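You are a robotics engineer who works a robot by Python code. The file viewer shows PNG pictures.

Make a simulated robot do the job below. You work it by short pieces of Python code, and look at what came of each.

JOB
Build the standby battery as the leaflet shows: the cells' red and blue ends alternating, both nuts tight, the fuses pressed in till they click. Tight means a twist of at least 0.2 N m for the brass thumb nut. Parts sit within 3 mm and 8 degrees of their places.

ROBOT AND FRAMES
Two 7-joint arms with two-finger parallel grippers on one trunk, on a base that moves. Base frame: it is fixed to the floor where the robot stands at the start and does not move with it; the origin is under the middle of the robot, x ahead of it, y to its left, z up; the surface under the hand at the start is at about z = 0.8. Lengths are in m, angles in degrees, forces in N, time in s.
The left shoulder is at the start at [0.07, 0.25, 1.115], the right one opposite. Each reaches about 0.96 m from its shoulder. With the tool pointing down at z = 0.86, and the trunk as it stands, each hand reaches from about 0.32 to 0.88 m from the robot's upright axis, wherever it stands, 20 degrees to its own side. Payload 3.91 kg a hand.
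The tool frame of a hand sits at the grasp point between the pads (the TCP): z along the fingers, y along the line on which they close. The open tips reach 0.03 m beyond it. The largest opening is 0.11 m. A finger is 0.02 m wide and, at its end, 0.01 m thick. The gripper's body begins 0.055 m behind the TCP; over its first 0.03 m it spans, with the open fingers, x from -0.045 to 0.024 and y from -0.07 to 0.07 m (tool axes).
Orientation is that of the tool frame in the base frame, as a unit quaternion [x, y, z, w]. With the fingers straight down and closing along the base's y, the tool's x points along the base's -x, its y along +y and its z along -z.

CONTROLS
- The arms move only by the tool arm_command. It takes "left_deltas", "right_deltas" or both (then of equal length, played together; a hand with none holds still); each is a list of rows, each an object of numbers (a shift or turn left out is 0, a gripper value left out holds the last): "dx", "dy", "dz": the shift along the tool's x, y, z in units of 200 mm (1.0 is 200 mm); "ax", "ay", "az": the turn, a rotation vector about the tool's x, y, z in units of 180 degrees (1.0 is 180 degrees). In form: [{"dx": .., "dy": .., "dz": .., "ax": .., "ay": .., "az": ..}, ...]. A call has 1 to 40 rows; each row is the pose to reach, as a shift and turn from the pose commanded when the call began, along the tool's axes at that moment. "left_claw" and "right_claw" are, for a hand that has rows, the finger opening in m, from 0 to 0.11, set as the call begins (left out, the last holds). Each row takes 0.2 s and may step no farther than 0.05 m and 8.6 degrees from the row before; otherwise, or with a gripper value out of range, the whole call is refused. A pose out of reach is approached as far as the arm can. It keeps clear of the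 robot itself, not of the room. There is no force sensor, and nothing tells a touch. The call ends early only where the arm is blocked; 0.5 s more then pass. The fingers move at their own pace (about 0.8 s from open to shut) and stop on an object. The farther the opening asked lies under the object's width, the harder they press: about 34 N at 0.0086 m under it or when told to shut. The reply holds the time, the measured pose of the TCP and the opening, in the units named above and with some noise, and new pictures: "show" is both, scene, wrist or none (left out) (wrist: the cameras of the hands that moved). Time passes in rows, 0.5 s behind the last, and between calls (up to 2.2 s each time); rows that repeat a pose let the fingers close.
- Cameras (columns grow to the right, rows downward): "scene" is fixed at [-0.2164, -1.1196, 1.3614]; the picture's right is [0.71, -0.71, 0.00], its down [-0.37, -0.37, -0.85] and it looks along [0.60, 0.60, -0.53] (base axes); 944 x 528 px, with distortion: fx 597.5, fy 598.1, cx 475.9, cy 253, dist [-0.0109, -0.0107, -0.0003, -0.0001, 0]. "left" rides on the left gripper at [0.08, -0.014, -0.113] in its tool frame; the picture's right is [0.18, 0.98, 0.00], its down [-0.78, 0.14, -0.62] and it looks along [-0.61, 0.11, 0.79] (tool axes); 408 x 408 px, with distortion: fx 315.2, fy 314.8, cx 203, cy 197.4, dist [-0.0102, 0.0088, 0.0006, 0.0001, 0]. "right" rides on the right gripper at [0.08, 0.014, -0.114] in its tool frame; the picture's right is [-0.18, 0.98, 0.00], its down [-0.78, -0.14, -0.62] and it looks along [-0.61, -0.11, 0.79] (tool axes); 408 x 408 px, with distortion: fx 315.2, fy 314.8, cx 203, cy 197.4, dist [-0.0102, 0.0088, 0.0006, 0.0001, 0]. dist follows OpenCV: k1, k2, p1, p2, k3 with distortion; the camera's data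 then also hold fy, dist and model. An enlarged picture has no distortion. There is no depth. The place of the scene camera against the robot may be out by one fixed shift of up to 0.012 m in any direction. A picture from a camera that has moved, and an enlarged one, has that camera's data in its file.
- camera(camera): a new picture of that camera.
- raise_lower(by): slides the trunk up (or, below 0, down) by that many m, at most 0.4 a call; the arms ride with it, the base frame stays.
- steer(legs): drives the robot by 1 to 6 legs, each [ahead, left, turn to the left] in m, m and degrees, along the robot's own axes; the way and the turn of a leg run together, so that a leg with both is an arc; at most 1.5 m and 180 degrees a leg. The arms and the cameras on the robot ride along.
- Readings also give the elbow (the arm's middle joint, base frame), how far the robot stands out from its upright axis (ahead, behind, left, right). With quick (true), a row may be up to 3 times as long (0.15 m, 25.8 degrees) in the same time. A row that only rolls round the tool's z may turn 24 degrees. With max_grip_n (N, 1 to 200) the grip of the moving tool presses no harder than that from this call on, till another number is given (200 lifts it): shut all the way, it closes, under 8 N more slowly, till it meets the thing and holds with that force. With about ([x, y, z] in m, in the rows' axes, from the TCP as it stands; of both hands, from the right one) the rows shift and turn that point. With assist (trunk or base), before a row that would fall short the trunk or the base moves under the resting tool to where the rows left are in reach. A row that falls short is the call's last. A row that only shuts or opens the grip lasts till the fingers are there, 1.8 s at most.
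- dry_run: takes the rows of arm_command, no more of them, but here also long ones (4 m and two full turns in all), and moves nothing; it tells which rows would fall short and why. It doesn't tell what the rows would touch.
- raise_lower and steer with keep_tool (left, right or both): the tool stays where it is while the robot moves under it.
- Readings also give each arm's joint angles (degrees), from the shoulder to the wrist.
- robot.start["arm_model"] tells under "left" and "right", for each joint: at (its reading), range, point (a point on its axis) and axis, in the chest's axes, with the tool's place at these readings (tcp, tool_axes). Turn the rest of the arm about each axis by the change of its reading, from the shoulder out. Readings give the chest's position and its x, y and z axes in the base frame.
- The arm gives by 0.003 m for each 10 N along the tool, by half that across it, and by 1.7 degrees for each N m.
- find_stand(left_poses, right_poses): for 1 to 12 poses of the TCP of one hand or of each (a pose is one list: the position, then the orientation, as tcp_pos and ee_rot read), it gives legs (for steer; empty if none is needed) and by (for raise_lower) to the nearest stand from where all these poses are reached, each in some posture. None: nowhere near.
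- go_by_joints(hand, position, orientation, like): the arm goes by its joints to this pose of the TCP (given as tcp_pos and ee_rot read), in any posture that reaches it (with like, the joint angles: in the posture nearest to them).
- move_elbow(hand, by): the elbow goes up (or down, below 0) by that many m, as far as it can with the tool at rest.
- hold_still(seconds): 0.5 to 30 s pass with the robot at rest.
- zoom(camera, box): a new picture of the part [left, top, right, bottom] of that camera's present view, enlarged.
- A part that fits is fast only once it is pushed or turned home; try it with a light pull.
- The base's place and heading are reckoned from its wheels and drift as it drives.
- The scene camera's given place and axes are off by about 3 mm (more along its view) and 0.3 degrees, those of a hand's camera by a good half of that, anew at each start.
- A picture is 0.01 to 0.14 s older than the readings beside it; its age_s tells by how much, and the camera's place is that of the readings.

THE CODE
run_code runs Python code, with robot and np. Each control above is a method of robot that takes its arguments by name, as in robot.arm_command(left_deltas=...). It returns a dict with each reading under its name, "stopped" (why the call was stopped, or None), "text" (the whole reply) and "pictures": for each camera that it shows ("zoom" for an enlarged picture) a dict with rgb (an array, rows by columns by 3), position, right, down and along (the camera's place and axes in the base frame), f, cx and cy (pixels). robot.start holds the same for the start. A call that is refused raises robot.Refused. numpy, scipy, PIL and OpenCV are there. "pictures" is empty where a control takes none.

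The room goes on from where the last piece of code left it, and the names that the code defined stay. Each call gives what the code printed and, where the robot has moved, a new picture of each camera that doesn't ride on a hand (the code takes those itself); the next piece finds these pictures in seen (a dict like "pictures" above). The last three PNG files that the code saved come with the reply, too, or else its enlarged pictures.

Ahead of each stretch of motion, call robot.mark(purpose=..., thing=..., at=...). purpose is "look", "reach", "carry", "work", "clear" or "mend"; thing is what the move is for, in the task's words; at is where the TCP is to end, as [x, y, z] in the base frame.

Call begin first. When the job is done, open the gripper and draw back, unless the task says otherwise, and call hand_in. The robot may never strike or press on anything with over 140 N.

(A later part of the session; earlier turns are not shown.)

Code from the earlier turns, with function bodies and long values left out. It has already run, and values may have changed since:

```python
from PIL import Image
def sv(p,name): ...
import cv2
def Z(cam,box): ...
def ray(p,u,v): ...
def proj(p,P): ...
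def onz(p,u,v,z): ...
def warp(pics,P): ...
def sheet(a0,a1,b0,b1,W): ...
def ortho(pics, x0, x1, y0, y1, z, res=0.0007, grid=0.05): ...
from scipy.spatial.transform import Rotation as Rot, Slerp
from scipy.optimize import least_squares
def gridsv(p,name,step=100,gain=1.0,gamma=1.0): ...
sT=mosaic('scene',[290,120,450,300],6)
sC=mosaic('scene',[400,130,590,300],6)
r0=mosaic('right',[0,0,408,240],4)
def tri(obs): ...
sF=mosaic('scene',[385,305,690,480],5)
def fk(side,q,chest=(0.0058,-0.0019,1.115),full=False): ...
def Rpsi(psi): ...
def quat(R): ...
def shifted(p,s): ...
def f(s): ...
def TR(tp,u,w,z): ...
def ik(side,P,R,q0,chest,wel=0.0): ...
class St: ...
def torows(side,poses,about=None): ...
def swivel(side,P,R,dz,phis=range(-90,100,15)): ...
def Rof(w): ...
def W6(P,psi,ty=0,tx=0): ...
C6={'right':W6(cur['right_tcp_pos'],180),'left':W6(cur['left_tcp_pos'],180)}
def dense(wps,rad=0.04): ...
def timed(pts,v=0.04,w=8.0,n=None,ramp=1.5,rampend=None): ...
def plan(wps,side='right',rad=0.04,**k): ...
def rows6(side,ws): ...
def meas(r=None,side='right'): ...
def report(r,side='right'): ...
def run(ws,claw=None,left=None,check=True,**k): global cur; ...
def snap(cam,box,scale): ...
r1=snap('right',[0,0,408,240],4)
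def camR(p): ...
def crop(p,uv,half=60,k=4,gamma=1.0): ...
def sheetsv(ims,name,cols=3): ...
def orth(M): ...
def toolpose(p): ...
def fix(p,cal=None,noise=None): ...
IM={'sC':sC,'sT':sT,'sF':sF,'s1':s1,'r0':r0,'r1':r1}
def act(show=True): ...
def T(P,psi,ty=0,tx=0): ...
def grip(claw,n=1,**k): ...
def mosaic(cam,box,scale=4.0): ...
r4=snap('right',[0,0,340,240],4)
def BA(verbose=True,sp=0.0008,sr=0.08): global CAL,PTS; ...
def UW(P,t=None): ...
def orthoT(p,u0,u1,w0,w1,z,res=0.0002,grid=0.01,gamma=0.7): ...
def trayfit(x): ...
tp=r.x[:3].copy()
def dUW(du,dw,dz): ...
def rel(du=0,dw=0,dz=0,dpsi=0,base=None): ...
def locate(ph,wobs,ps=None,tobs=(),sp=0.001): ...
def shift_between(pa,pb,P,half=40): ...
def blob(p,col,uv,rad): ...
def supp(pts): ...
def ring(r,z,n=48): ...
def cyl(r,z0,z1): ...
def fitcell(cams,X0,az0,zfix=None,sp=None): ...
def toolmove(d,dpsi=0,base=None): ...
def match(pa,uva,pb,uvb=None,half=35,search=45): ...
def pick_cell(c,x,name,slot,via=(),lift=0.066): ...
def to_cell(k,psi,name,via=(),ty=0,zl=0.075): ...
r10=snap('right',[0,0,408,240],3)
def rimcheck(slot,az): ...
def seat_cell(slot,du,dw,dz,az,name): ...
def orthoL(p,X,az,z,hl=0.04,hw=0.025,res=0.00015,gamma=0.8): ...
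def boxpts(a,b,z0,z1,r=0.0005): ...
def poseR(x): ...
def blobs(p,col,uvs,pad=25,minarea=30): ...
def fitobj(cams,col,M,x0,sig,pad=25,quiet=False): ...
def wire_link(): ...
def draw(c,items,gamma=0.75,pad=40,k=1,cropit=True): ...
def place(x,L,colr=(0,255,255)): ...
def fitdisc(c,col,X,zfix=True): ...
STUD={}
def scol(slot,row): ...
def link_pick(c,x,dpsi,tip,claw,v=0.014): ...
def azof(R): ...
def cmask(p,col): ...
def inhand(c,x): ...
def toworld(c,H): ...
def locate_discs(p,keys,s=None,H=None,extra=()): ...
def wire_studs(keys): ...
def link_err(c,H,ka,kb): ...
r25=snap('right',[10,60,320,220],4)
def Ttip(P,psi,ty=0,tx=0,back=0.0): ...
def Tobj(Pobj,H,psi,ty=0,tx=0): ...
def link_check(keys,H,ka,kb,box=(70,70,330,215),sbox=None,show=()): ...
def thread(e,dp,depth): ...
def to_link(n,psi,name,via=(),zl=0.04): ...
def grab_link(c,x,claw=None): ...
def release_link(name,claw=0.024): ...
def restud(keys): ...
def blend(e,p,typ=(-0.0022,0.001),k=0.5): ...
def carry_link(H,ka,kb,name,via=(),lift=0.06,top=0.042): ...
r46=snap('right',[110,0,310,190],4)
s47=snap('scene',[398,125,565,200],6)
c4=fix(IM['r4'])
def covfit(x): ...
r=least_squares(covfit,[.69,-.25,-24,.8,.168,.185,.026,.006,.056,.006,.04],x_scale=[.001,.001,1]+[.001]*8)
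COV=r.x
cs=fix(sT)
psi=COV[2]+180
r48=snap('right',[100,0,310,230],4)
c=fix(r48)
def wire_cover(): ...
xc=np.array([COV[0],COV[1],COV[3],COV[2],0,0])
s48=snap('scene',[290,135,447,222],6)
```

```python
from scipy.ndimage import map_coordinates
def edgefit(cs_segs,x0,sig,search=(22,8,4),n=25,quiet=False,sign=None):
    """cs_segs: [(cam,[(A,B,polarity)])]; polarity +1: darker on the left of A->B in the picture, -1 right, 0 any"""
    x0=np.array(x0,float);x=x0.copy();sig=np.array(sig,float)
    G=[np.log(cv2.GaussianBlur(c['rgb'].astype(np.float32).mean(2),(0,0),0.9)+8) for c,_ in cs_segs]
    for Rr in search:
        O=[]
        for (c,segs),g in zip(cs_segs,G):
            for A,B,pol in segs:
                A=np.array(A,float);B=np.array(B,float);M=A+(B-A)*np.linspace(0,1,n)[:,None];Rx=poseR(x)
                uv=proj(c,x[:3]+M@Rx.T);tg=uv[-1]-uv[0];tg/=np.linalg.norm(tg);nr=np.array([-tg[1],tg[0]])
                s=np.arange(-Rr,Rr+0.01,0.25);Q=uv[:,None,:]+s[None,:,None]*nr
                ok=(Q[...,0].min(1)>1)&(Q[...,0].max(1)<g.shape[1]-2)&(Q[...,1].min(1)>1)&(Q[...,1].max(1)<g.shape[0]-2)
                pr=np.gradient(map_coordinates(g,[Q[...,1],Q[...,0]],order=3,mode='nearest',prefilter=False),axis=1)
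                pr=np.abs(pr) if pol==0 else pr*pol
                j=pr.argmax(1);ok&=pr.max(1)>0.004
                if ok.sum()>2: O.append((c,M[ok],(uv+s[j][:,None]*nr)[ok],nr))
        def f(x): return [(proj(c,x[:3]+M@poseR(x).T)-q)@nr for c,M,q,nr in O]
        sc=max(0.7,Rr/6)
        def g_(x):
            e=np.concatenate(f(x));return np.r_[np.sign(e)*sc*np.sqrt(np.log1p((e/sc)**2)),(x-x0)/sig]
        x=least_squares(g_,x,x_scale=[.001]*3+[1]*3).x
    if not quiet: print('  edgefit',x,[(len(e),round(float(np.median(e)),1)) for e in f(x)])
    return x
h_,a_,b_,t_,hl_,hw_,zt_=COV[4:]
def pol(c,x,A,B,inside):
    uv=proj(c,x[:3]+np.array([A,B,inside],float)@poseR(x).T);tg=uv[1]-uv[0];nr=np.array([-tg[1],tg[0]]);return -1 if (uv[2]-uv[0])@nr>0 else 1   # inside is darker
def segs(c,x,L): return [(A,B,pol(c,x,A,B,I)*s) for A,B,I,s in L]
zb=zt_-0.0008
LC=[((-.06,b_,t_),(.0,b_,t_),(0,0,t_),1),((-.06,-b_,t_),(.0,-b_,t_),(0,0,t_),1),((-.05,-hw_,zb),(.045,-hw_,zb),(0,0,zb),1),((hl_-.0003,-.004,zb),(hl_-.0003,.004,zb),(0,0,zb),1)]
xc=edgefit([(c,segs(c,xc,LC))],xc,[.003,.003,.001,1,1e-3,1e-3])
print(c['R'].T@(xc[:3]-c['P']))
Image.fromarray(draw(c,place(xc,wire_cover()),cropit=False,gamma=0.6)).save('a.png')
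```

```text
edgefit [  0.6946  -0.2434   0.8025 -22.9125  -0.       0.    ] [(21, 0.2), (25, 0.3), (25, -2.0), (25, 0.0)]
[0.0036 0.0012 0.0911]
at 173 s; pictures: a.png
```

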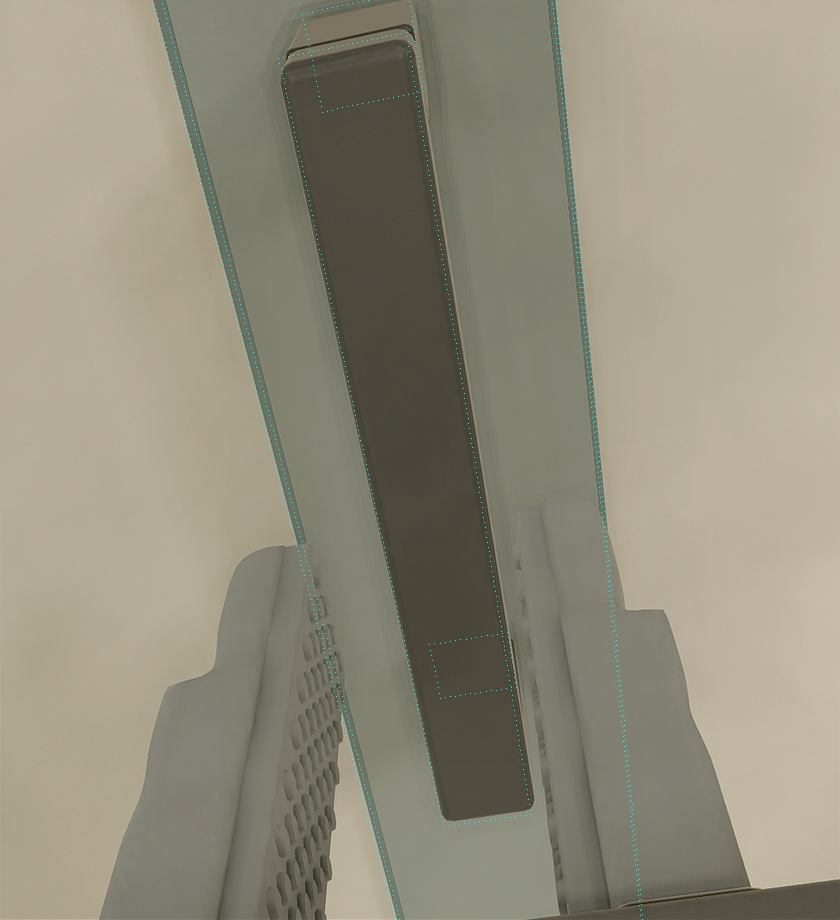

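```python
d=xc[:3]-c['P'];b=C6['right'];dps=(xc[3]-azof(c['R'])+90)%180-90;print(dps)
run(plan([b+[d[0],d[1],-0.012,dps,0,0],b+[d[0],d[1],d[2]+0.042,dps,0,0]],v=0.018,rad=0.008),claw=0.032);act()
grip(0.0)
r49=snap('right',[100,0,310,230],4);c=fix(r49);s49=snap('scene',[398,125,565,200],6)
LC=[((-.06,b_,t_),(-.015,b_,t_),(0,0,t_),1),((-.06,-b_,t_),(-.015,-b_,t_),(0,0,t_),1),((-.05,-.0075,zb),(-.015,-.0075,zb),(0,0,zb),1)]
x0=np.r_[c['P']+[0,0,-0.042],azof(c['R'])-180,0,0]
x=edgefit([(c,segs(c,x0,LC))],x0,[.001,.001,.001,1,1e-3,1e-3]);print(c['R'].T@(x[:3]-c['P']))
Image.fromarray(draw(c,place(x,wire_cover()),cropit=False,gamma=0.6)).save('a.png')
Image.fromarray(draw(fix(s49),place(xc*0+[*COV[:2],COV[3],COV[2],0,0],wire_cover()),k=1.5,gamma=0.6,pad=20)).save('b.png')
```

```text
-0.18311437389934326
t=174.5 stop=None cmd=[  0.6932  -0.2444   0.8419 157.3652   0.       0.    ] err_mm=[-1.5 -0.6  4.7] err_deg=[0.02 0.11 0.04] w=0.032
   q=[58.7, 29.2, -75.7, 63.4, 66.2, -76.3, 56.2] elbow=[0.3793, -0.4265, 1.1326] chest=[0.0049, 0.0007, 1.3157] base=[0.0029, -0.0028, -0.1]
  actual [ 0.6911 -0.2447  0.8453] off_mm [-2.1 -0.3  3.4] off_deg [0.07 0.02 0.04]
t=175.1 stop=None cmd=[  0.6932  -0.2444   0.8419 157.3652   0.       0.    ] err_mm=[ 0.5 -0.3  4.5] err_deg=[0.02 0.11 0.04] w=0.0156
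   q=[58.8, 29.0, -75.7, 63.1, 66.3, -76.2, 56.0] elbow=[0.3795, -0.4264, 1.1313] chest=[0.0048, 0.0008, 1.3157] base=[0.0029, -0.0028, -0.1]
  edgefit [  0.6937  -0.2446   0.8008 -22.6771  -0.      -0.    ] [(25, -0.0), (25, 0.0), (25, 0.0)]
[0.     0.0002 0.0438]
at 175 s; pictures: scene, a.png, b.png
```

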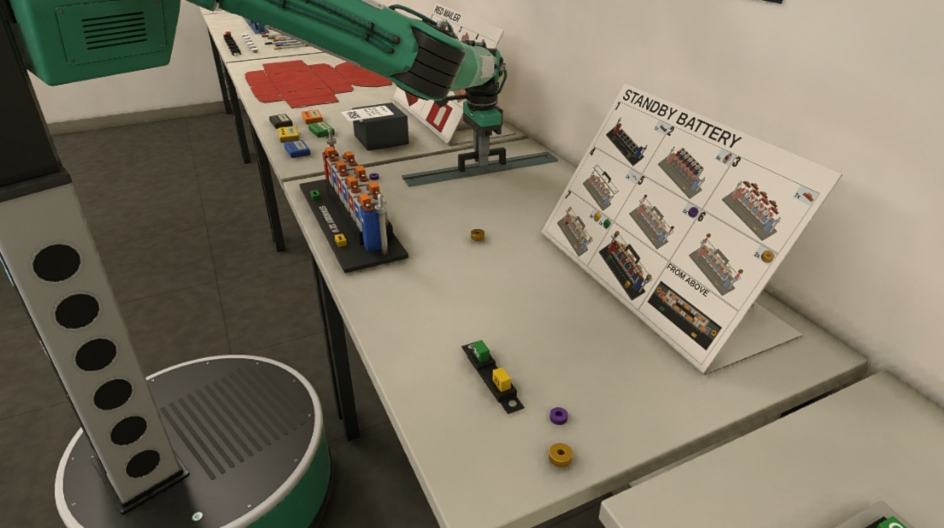

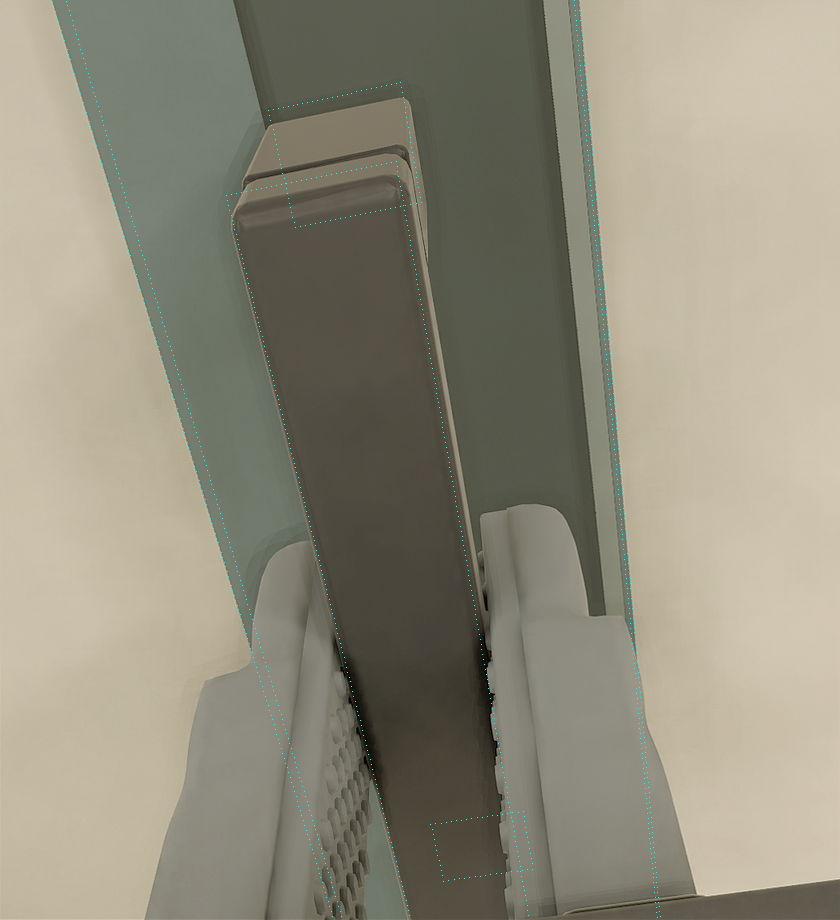

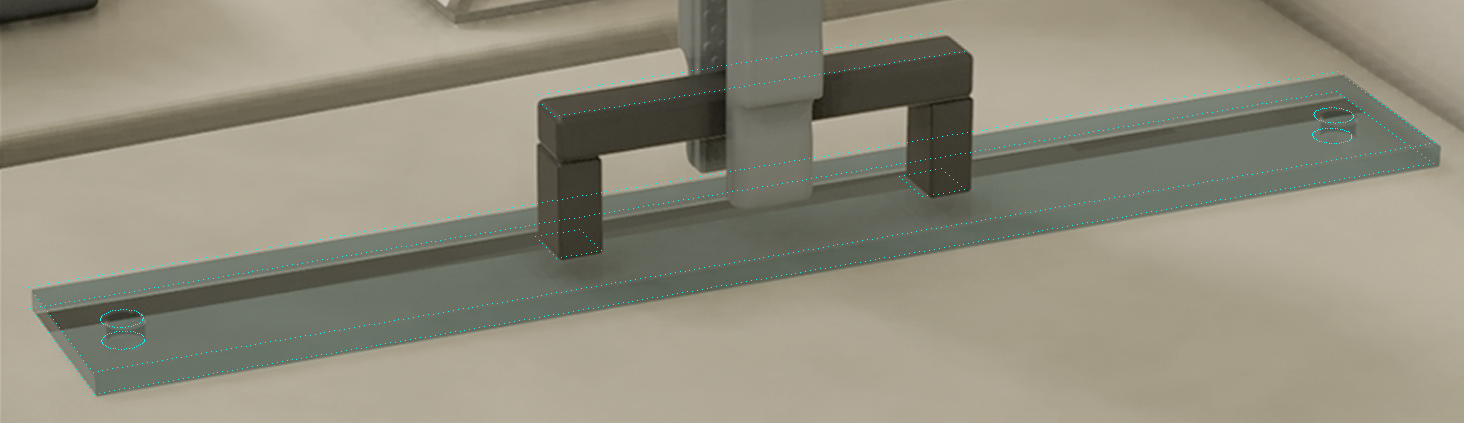

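```python
LC2=LC+[((-.056,-.005,t_),(-.056,.005,t_),(0,0,t_),-1)]
x=edgefit([(c,segs(c,x,LC2))],x,[.002,.001,.001,1,1e-3,1e-3],search=(22,6,3));HC=inhand(c,x);print(HC[0],Rot.from_matrix(HC[1]@np.diag([-1,1,-1])).as_rotvec()*57.3)
POST={1:TR(tp,0.0,0.1678,0.9255),-1:TR(tp,0.0,-0.1672,0.9255)}
mid=(POST[1]+POST[-1])/2;OFF=np.array([-0.0022,0.0012,0.0038]);ps=tp[2]+270+0.15
g=Tobj(mid+[0,0,0.005],HC,ps);print(g)
ws=plan([rel(-0.01,0,0.07),Tobj(TR(tp,0.2,0.06,0.948),HC,195),Tobj(mid+[0,0,0.028],HC,ps),g],rad=[0.05,0.08,0.012],v=0.03,w=6,rampend=3.5,ramp=2.5)
for w in ws[::2]:
    C=[UW(w[:3]+OFF+Rof(w)@(HC[0]+[sx*0.183,sy*0.0265,0])) for sx in(1,-1) for sy in(1,-1)]
    print(np.round(w[3]),np.round(C[0],3),np.round(C[1][:2],3),np.round(C[2][:2],3),np.round(C[3][:2],3))
print(UW(onz(fix(s47),302,117,0.805)),len(ws),robot.dry_run(right_deltas=rows6('right',ws))['text'])
```

```text
edgefit [  0.6946  -0.245    0.8008 -22.6744   0.      -0.    ] [(25, 0.0), (25, 0.0), (25, 0.0), (25, -0.0)]
[-0.001   0.0002  0.0438] [-0.0097  0.0185 -0.0139]
[  0.3575  -0.2417   0.9705 250.4281   0.       0.    ]
157.0 [0.136 0.146 0.808] [0.133 0.093] [0.501 0.127] [0.499 0.074]
158.0 [0.126 0.142 0.854] [0.125 0.089] [0.492 0.129] [0.49  0.076]
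169.0 [0.09  0.094 0.895] [0.098 0.041] [0.452 0.148] [0.46  0.096]
181.0 [0.06  0.04  0.919] [ 0.079 -0.01 ] [0.403 0.168] [0.422 0.118]
193.0 [ 0.035 -0.011  0.936] [ 0.064 -0.056] [0.344 0.185] [0.373 0.14 ]
205.0 [ 0.015 -0.059  0.946] [ 0.052 -0.096] [0.277 0.197] [0.314 0.159]
216.0 [-0.001 -0.1    0.95 ] [ 0.043 -0.13 ] [0.203 0.204] [0.247 0.174]
228.0 [-0.013 -0.136  0.951] [ 0.036 -0.155] [0.124 0.204] [0.173 0.184]
240.0 [-0.021 -0.164  0.952] [ 0.031 -0.173] [0.043 0.196] [0.095 0.187]
250.0 [-0.026 -0.182  0.947] [ 0.027 -0.182] [-0.025  0.184] [0.028 0.184]
250.0 [-0.026 -0.183  0.93 ] [ 0.027 -0.183] [-0.027  0.183] [0.026 0.183]
[0.3074 0.2709 0.805 ] 21 every row is in reach
at 175 s; pictures: scene
```

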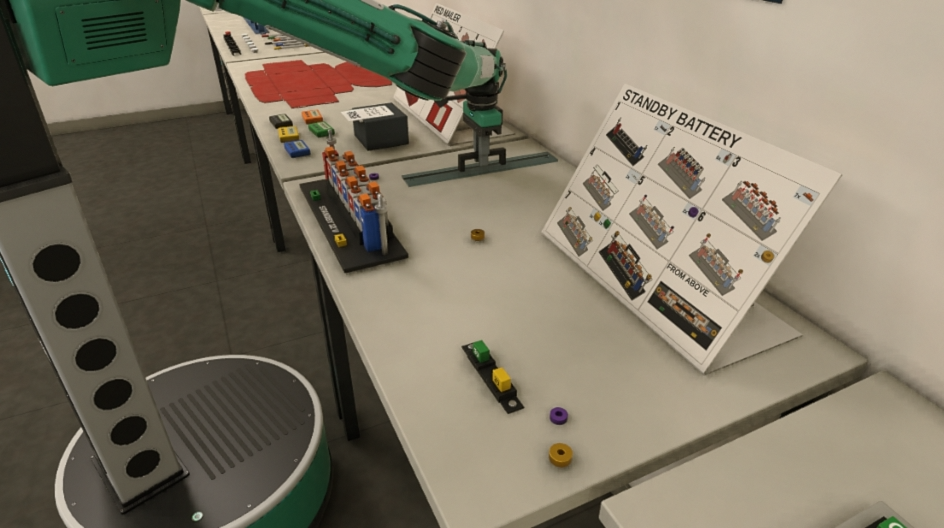

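```python
robot.mark(purpose='carry',thing='cover',at=[mid[0],mid[1],0.948])
run(ws);act()
r50=snap('right',[100,0,310,230],4);c=fix(r50);s50=snap('scene',[290,100,447,225],6)
x=toworld(c,HC)
PW=[(POST[k]+ring(.003,0),(0,255,0)) for k in POST]
Image.fromarray(draw(c,place(x,wire_cover())+wire_studs([k for k in STUD]),cropit=False,gamma=0.7)).save('a.png')
Image.fromarray(draw(fix(s50),place(x,wire_cover())+PW,k=2,gamma=0.7,pad=25)).save('b.png')
```

```text
t=179.6 stop=None cmd=[  0.3575  -0.2417   0.9705 250.4281   0.       0.    ] err_mm=[-2.   0.5  3.6] err_deg=[-0.04  0.25  0.1 ] w=0.0157
   q=[59.5, 62.0, -86.7, 137.5, 62.9, -84.8, 5.8] elbow=[0.246, -0.5944, 1.2096] chest=[0.006, -0.001, 1.3119] base=[0.0029, -0.0028, -0.1]
  actual [ 0.3554 -0.2406  0.9741] off_mm [-2.1  1.1  3.5] off_deg [-0.01  0.2  -0.07]
at 180 s; pictures: scene, a.png, b.png
```

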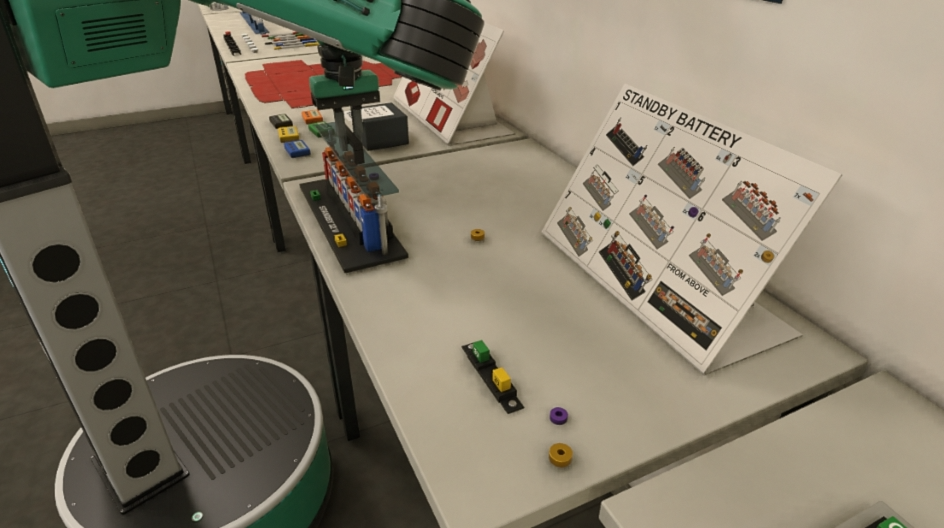

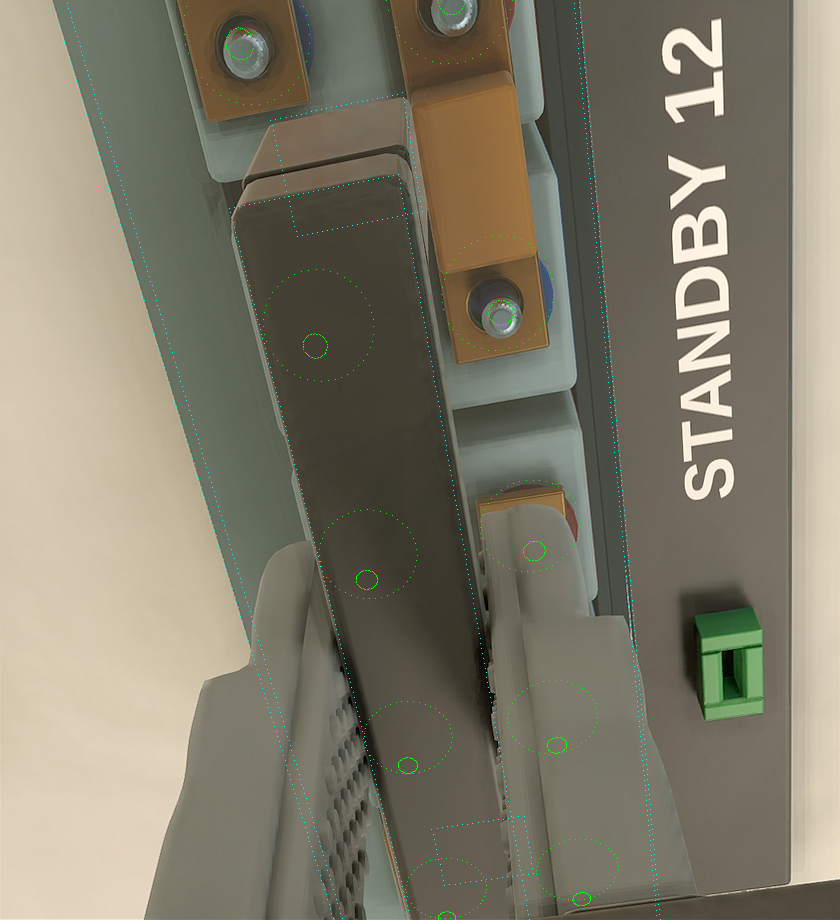

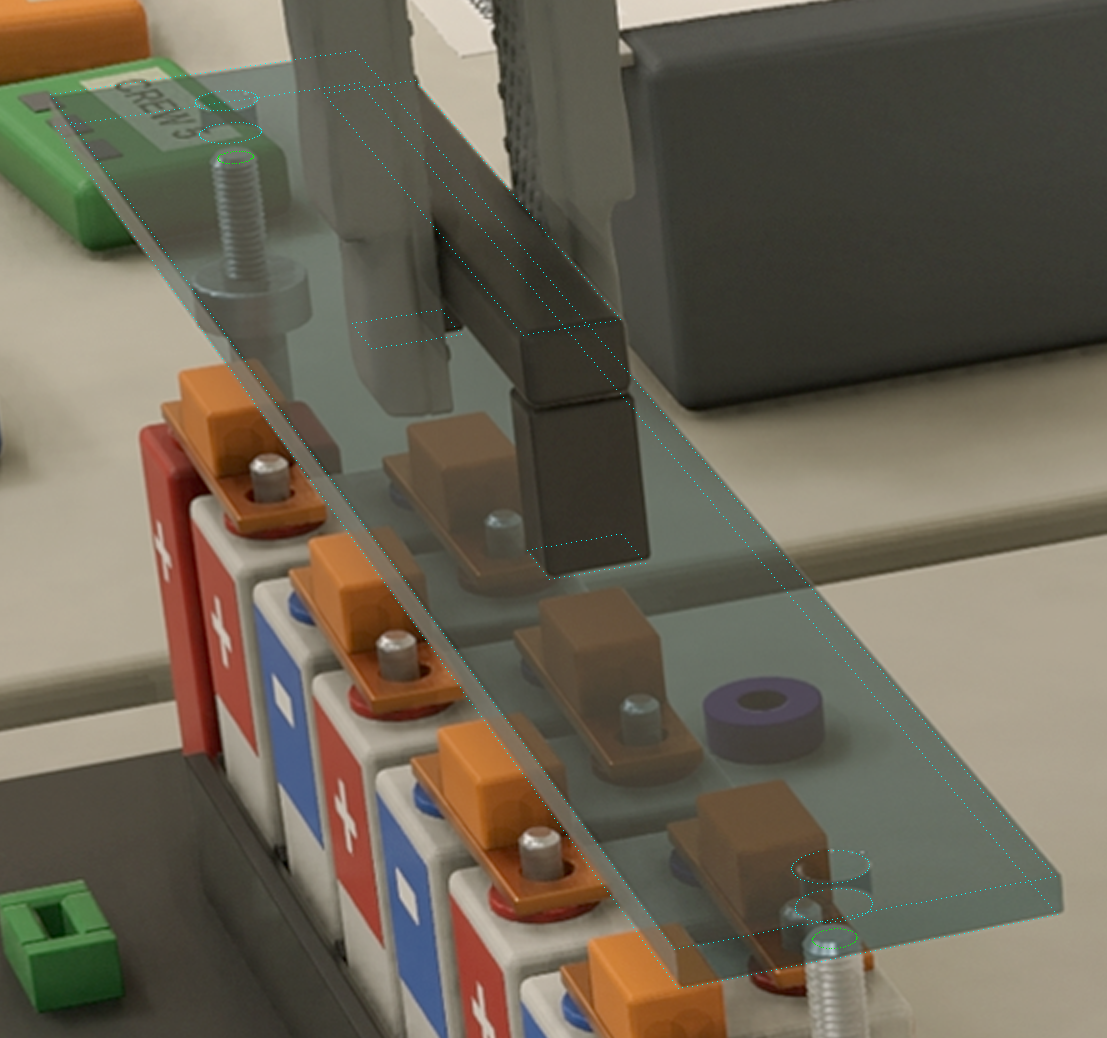

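```python
c=locate_discs(r50,[],extra=[(STUD[5,1],(241.5,49)),(STUD[4,-1],(501,318)),(STUD[5,-1],(453,11))])
x=toworld(c,HC);print(x)
def holes(x): return {k:UW(x[:3]+poseR(x)@[k*h_,0,0]) for k in(1,-1)}
print(holes(x))
cs=fix(s50)
LS=[((-a_,-.024,0),(-a_,.002,0),(0,0,0),1),((-.17,-b_,t_),(-.06,-b_,t_),(0,0,t_),1),((-.04,-b_,t_),(.04,-b_,t_),(0,0,t_),1),((a_,.0,t_),(a_,.012,t_),(0,0,t_),1),((.11,b_,0),(.135,b_,0),(0,0,0),1),((-a_,-b_,.001),(-a_,-b_,.005),(0,0,.003),1),((.16,b_,0),(.18,b_,0),(0,0,0),1)]
x2=edgefit([(cs,segs(cs,x,LS))],x,[.0004,.0004,.0006,.15,.2,.2],search=(5,3))
print(holes(x2),{k:UW(POST[k]) for k in POST})
sheetsv([draw(cs,place(x2,[ring(.0052,z)+[k*h_,0,0] for z in(0,t_)])+[(POST[k]+ring(.003,0),(0,255,0))],k=6,pad=18) for k in(1,-1)],'a.png',2)
```

```text
noise [-0.5 -1.   0.7] off [-2.6  0.1  4.3] med [] >2 []
[ 0.3549 -0.2406  0.931  70.4593  0.0997  0.1907]
{1: array([-0.0007,  0.1666,  0.9307]), -1: array([ 0.0004, -0.1685,  0.9313])}
  edgefit [ 0.3561 -0.2413  0.9307 70.0571  0.2038  0.4256] [(25, -0.1), (25, 1.1), (21, 3.3), (25, 0.2), (25, -0.8), (25, -0.2), (25, 0.1)]
{1: array([0.0019, 0.1663, 0.9302]), -1: array([ 0.0006, -0.1687,  0.9313])} {1: array([0.    , 0.1678, 0.9255]), -1: array([-0.    , -0.1672,  0.9255])}
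at 180 s; pictures: a.png
```

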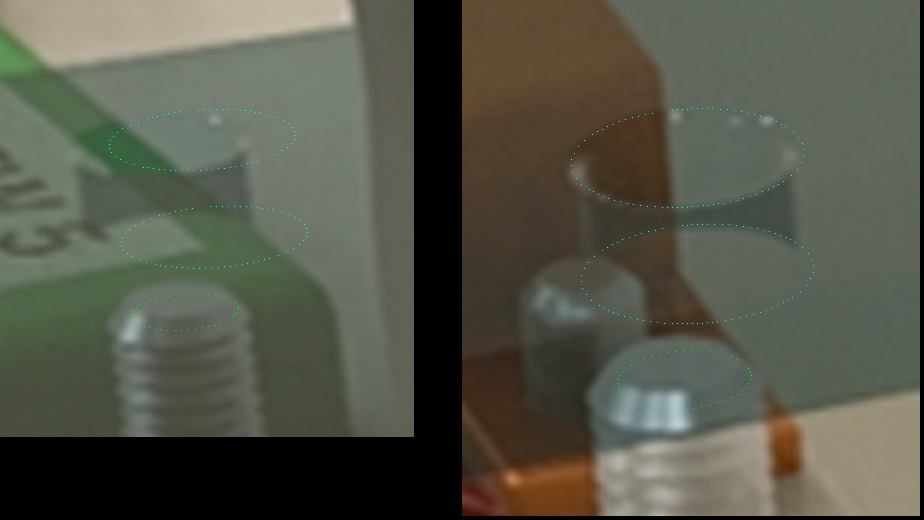

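```python
run([rel(-0.0001,0.0007,-0.0012,-0.2),rel(-0.0001,0.0007,-0.0035,-0.2),rel(-0.0001,0.0007,-0.006,-0.2),rel(-0.0001,0.0007,-0.009,-0.2),rel(-0.0001,0.0007,-0.0125,-0.2)]);act()
r51=snap('right',[100,0,310,230],4);c=fix(r51);s51=snap('scene',[290,100,447,225],6)
x=toworld(c,HC);print(holes(x))
Image.fromarray(draw(fix(s51),place(x,wire_cover())+PW,k=2,gamma=0.7,pad=25)).save('b.png')
print(match(r50,(340,170),r51,half=40,search=20))
```

```text
t=181.0 stop=None cmd=[  0.3577  -0.241    0.958  250.2281   0.       0.    ] err_mm=[-2.1  0.2  3.4] err_deg=[-0.04  0.25  0.3 ] w=0.0157
   q=[58.2, 61.5, -87.5, 136.3, 61.0, -83.7, 5.7] elbow=[0.2497, -0.5938, 1.2027] chest=[0.0057, -0.0011, 1.3119] base=[0.0029, -0.0028, -0.1]
  actual [ 0.3559 -0.2414  0.9612] off_mm [-1.7 -0.5  3.2] off_deg [-0.13  0.19  0.09]
{1: array([0.0007, 0.167 , 0.9168]), -1: array([ 0.001 , -0.1681,  0.918 ])}
(array([337.625, 170.375]), 1.0038378238677979)
at 181 s; pictures: scene, b.png
```

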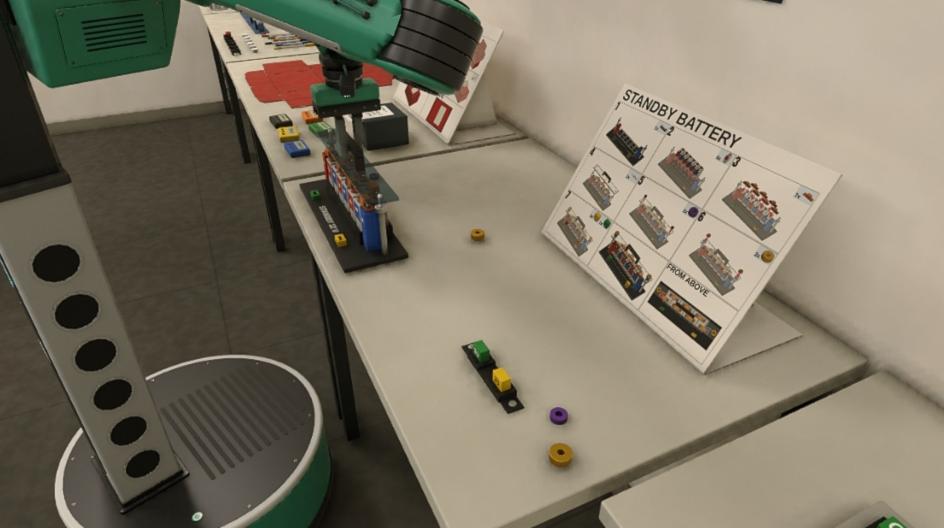

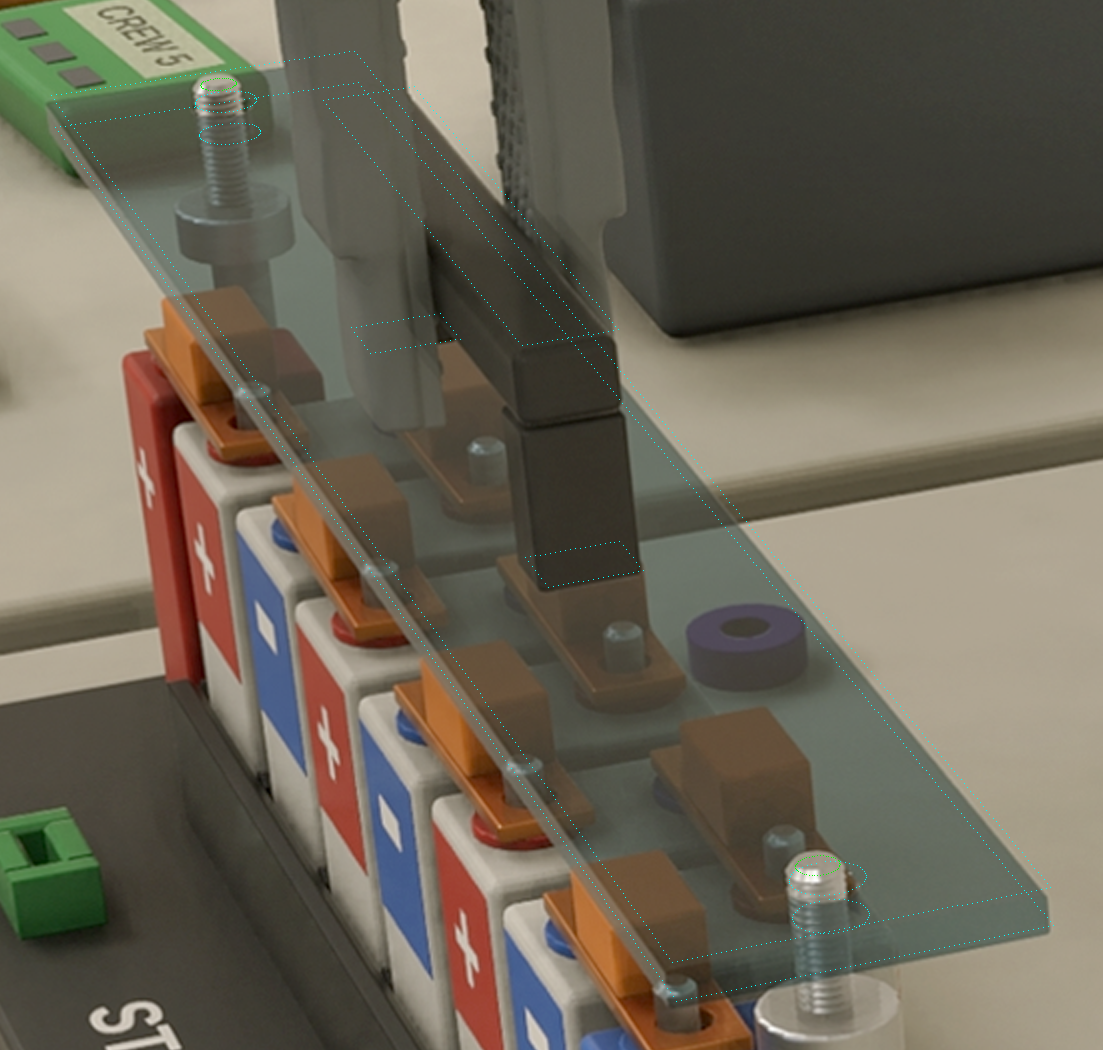

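```python
run(plan([rel(0,0,-0.0155)],v=0.006));act()
s52=snap('scene',[290,110,447,235],6);Image.fromarray(draw(fix(s52),place(np.r_[mid[:2],0.904,tp[2]+90,0,0],wire_cover())+PW,k=2,gamma=0.7,pad=25)).save('b.png')
def fitcyl(obs,col,X0,r0_,h0,zfix=0.8):
    S=[(c,supp(blob(c,col,proj(c,np.r_[X0,zfix+h0/2]),1.6*r0_*c['f']/np.linalg.norm(np.r_[X0,zfix]-c['position'])))) for c in obs]
    r=least_squares(lambda x:np.concatenate([supp(proj(c,np.r_[x[:2],zfix]+cyl(x[2],0,x[3])))-s for c,s in S]),np.r_[X0,r0_,h0],x_scale=.001,loss='cauchy')
    print(col,r.x,np.median(np.abs(r.fun)),UW(np.r_[r.x[:2],0.8]));return r.x
SP1=fitcyl([fix(sT),fix(r25)],'purple',[.488,-.105],.011,.008,0.8005)
SP2=fitcyl([fix(sF)],'purple',[.226,-.832],.011,.008,0.7997)
N1=fitcyl([fix(sC),fix(r0),fix(r1)],'brass',[.4638,-.4597],.014,.013)
N2=fitcyl([fix(sF)],'brass',[.178,-.872],.014,.013,0.7997)
sheetsv([crop(r1,(1079,725),80,3),crop(sF,(880,750),80,3),crop(sF,(870,555),80,3),crop(r0,(1118,250),60,4)],'a.png',4)
```

```text
t=182.0 stop=None cmd=[  0.3577  -0.241    0.9425 250.2281   0.       0.    ] err_mm=[-1.4  1.2  7. ] err_deg=[-0.16  0.03  0.14] w=0.0157
   q=[56.9, 61.1, -88.0, 135.2, 59.3, -82.7, 5.5] elbow=[0.2484, -0.59, 1.1967] chest=[0.0029, -0.0001, 1.3129] base=[0.0029, -0.0028, -0.1]
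  actual [ 0.357  -0.2404  0.9499] off_mm [-0.6  0.6  7.4] off_deg [-0.1   0.02 -0.01]
purple [ 0.49   -0.1101  0.0106  0.0078] 0.42809692726689264 [0.083  0.1674 0.8   ]
purple [ 0.2238 -0.836   0.0109  0.0078] 0.1889525729862953 [ 0.0774 -0.6057  0.8   ]
brass [ 0.4647 -0.4585  0.0128  0.0127] 1.0237745136171696 [ 0.1767 -0.169   0.8   ]
brass [ 0.1776 -0.8749  0.0131  0.0104] 0.6053696683888177 [ 0.047  -0.6579  0.8   ]
at 182 s; pictures: scene, b.png, a.png
```

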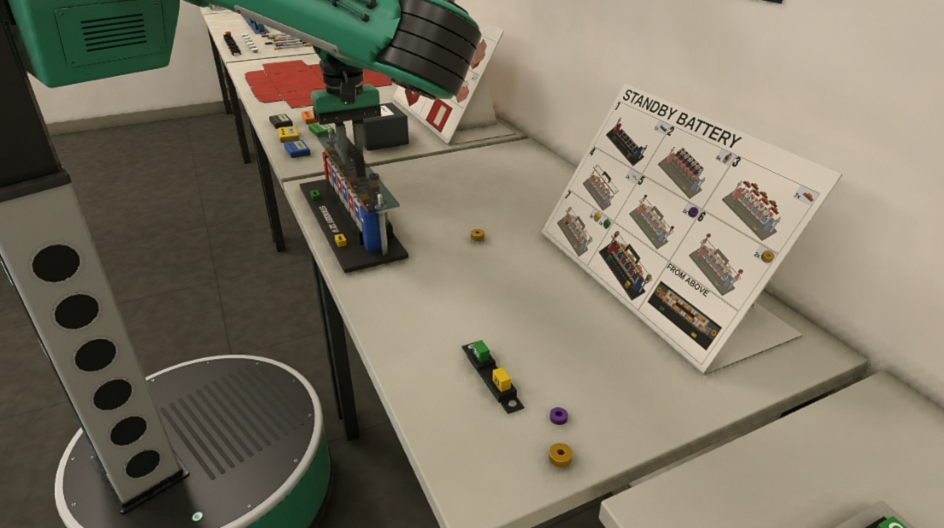

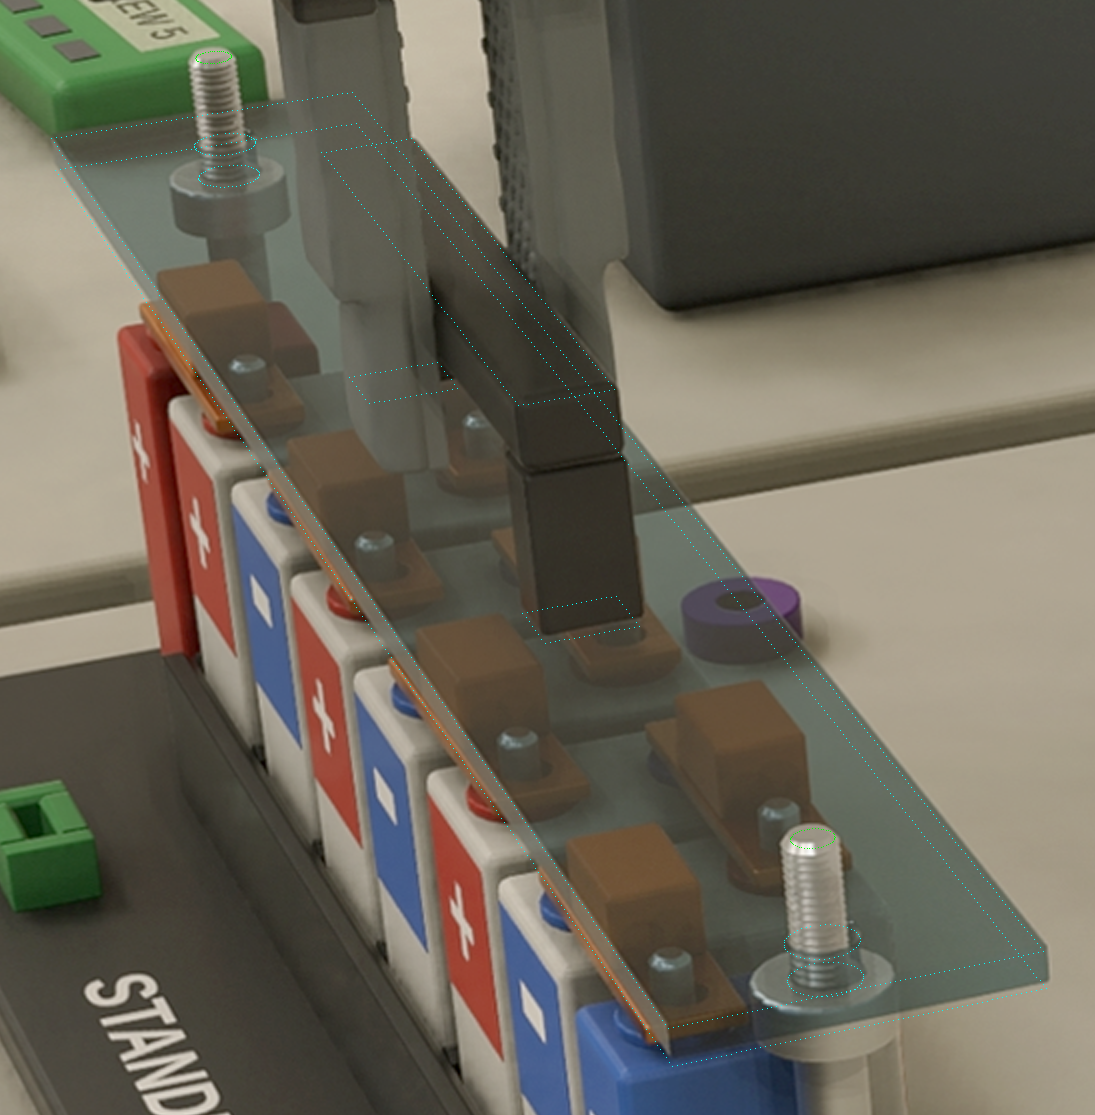

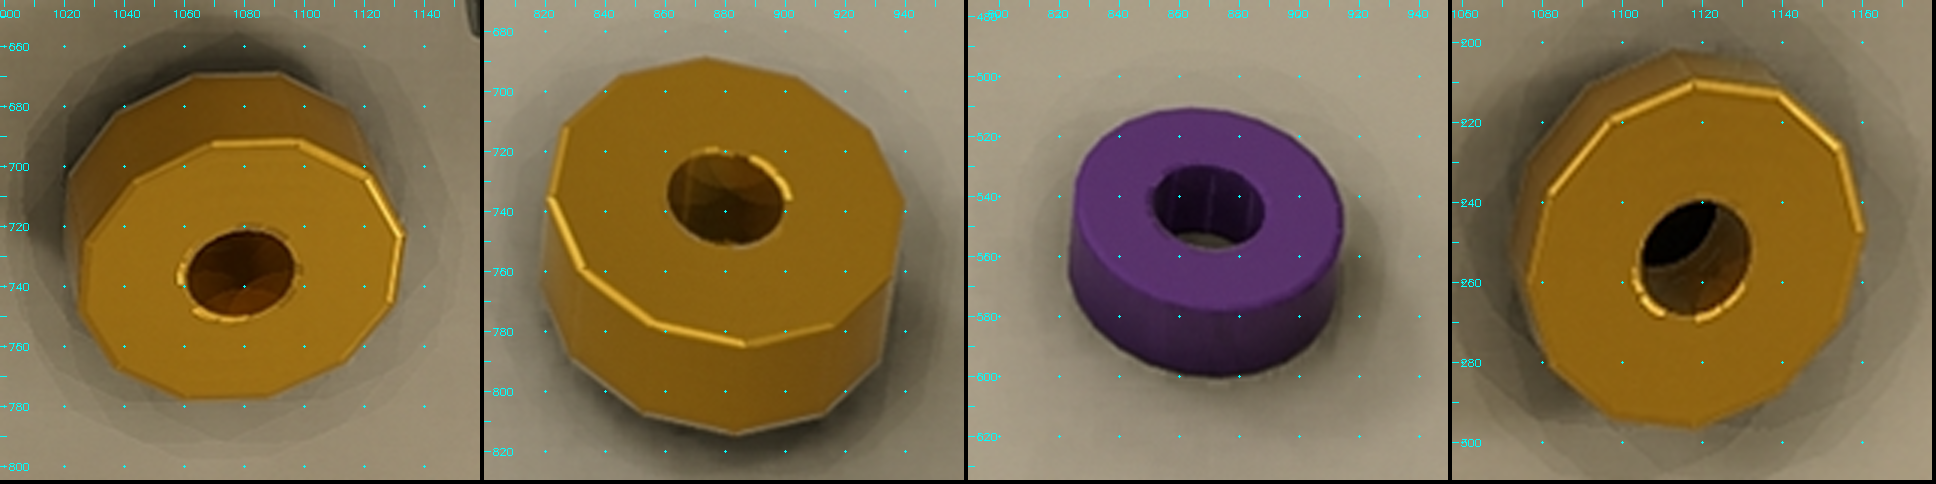

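```python
robot.mark(purpose='clear',thing='cover',at=[mid[0],mid[1],0.99])
run([rel(0,0,0.003)],claw=0.038,check=False)
s53=snap('scene',[290,110,447,235],6)
OFF=np.array([-0.002,0.0012,0.003]);psi=205
robot.mark(purpose='reach',thing='first spacer',at=[SP1[0],SP1[1],0.832])
run(plan([rel(0,0,0.05),T([SP1[0]-0.004,SP1[1]-0.006,0.985],psi),T([SP1[0],SP1[1],0.868],psi)],rad=[0.012,0.035],rampend=2.5));act()
r54=snap('right',[60,0,408,200],4);c=fix(r54);s54=snap('scene',[290,100,447,235],6)
Image.fromarray(draw(fix(s54),place(np.r_[mid[:2],0.904,tp[2]+90,0,0],wire_cover())+PW,k=2,gamma=0.7,pad=25)).save('b.png')
gridsv(r54,'a.png',gamma=0.8)
```

```text
t=182.8 stop=None cmd=[  0.3577  -0.241    0.9455 250.2281   0.       0.    ] err_mm=[-1.   1.1  2.4] err_deg=[-0.13  0.19  0.14] w=0.0378
   q=[56.8, 60.9, -88.1, 135.1, 59.1, -82.6, 5.6] elbow=[0.2474, -0.5903, 1.1948] chest=[0.0046, -0.0011, 1.3125] base=[0.0029, -0.0028, -0.1]
t=185.6 stop=None cmd=[  0.492   -0.1113   0.865  205.       0.       0.    ] err_mm=[-1.3  2.2  4.2] err_deg=[0.11 0.02 0.07] w=0.0378
   q=[54.5, 33.0, -84.6, 103.7, 57.7, -83.2, 46.2] elbow=[0.3548, -0.4508, 1.1123] chest=[0.0053, 0.0003, 1.3146] base=[0.0029, -0.0028, -0.1]
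  actual [ 0.4921 -0.1095  0.8701] off_mm [0.1 1.8 5.1] off_deg [ 0.08 -0.02 -0.07]
at 186 s; pictures: scene, b.png, a.png
```

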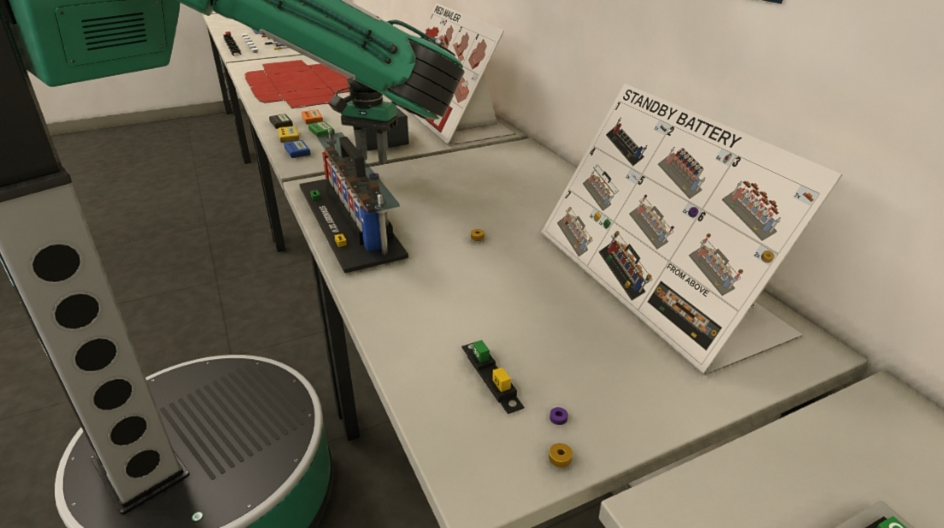

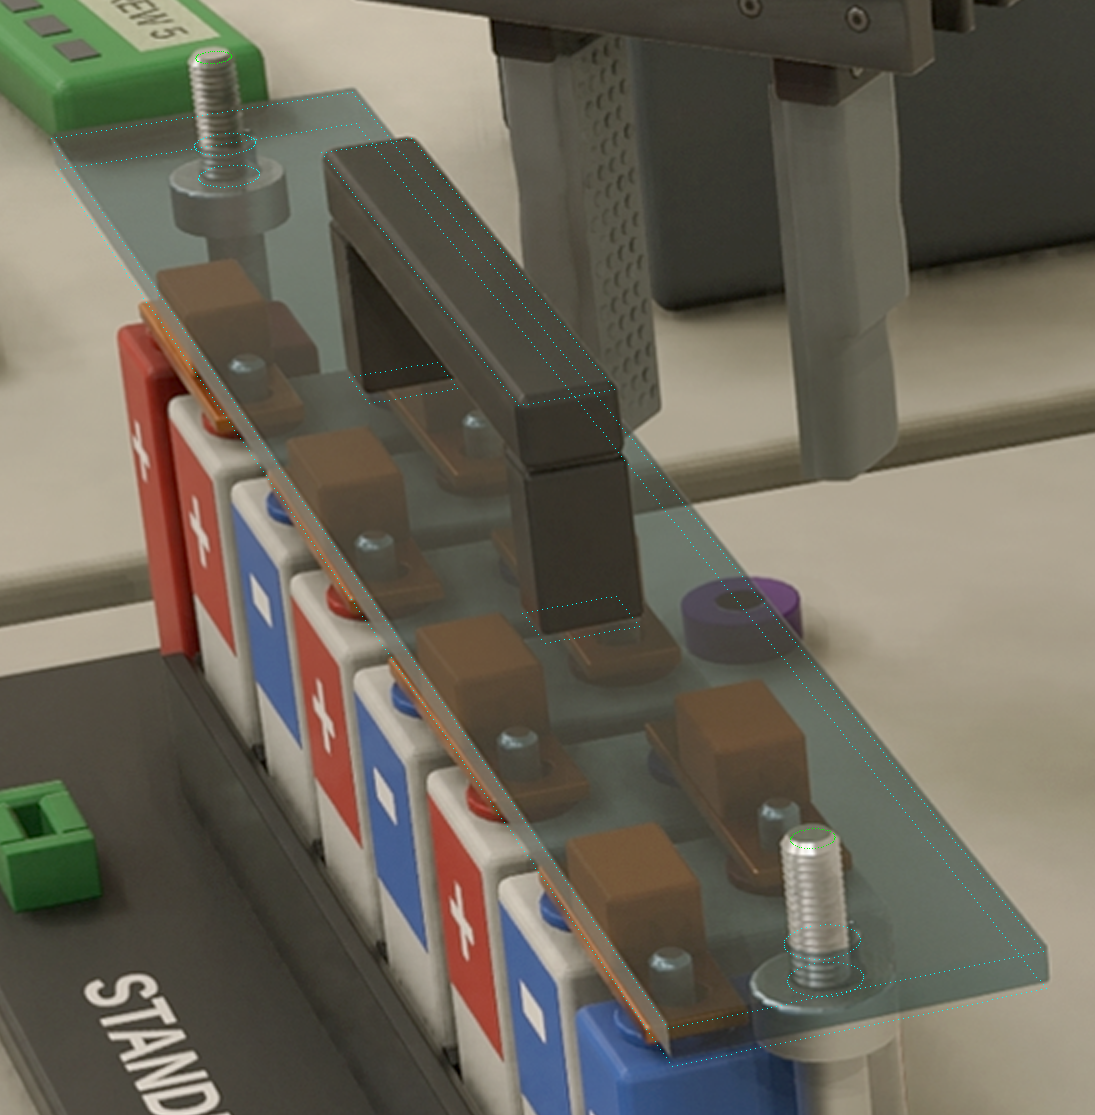

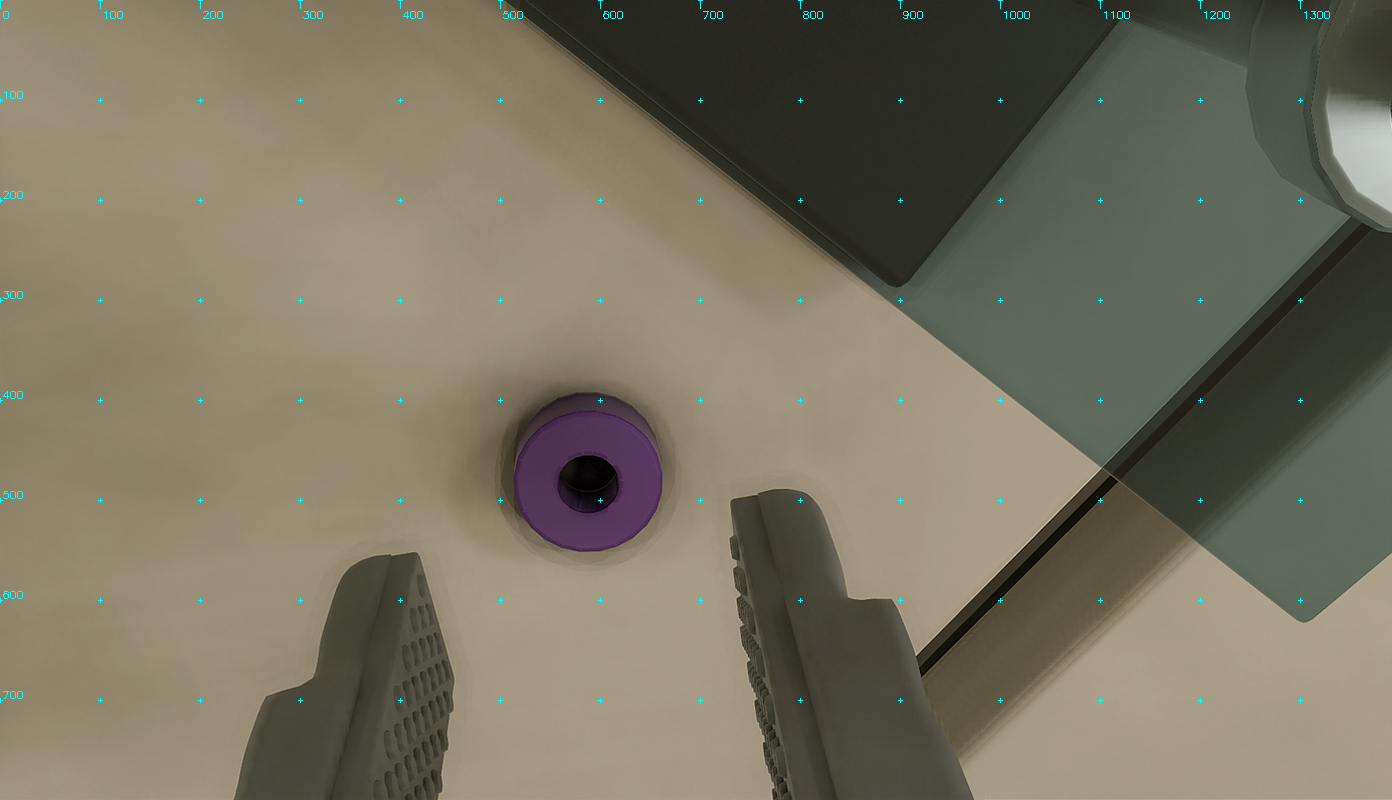

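```python
cs=fix(s54)
ims=[]
for k in(1,-1):
    P0=POST[k]*[1,1,0]
    ims.append(draw(cs,[(P0+ring(.0102,0.9035),(0,255,255)),(P0+ring(.004,0.9095),(255,255,0)),(POST[k]+ring(.003,0),(0,255,0))],k=6,pad=22,gamma=0.8))
    ims.append(draw(fix(sT),[(P0+ring(.0102,0.9035),(0,255,255)),(P0+ring(.004,0.9095),(255,255,0)),(POST[k]+ring(.003,0),(0,255,0))],k=6,pad=22,gamma=0.8))
sheetsv(ims,'a.png',4)
print('cover corner',UW(onz(c,1304,624,0.9095)),UW(onz(c,1304,624,0.9115)),'tray corner',UW(onz(c,900,291,0.8108)))
SPC=cyl(0.011,0,0.008)
xs=fitobj([c],'purple',SPC,[SP1[0],SP1[1],0.8,0,0,0],[.003,.003,.002,1e-3,1e-3,1e-3]);print(c['R'].T@(xs[:3]-c['P']))
print('hole',np.linalg.norm(onz(c,557.5,484,xs[2]+.008)-onz(c,619.5,484,xs[2]+.008)))
```

```text
cover corner [0.0279 0.1879 0.9095] [0.0277 0.1861 0.9115] tray corner [0.0372 0.1869 0.8108]
  fit purple [ 0.4919 -0.1089  0.7992 -0.      0.      0.    ] med res [0.28] >2px [1]
[-0.      0.0006  0.0708]
hole 0.00923650561279082
at 186 s; pictures: none, as the robot has not moved
```

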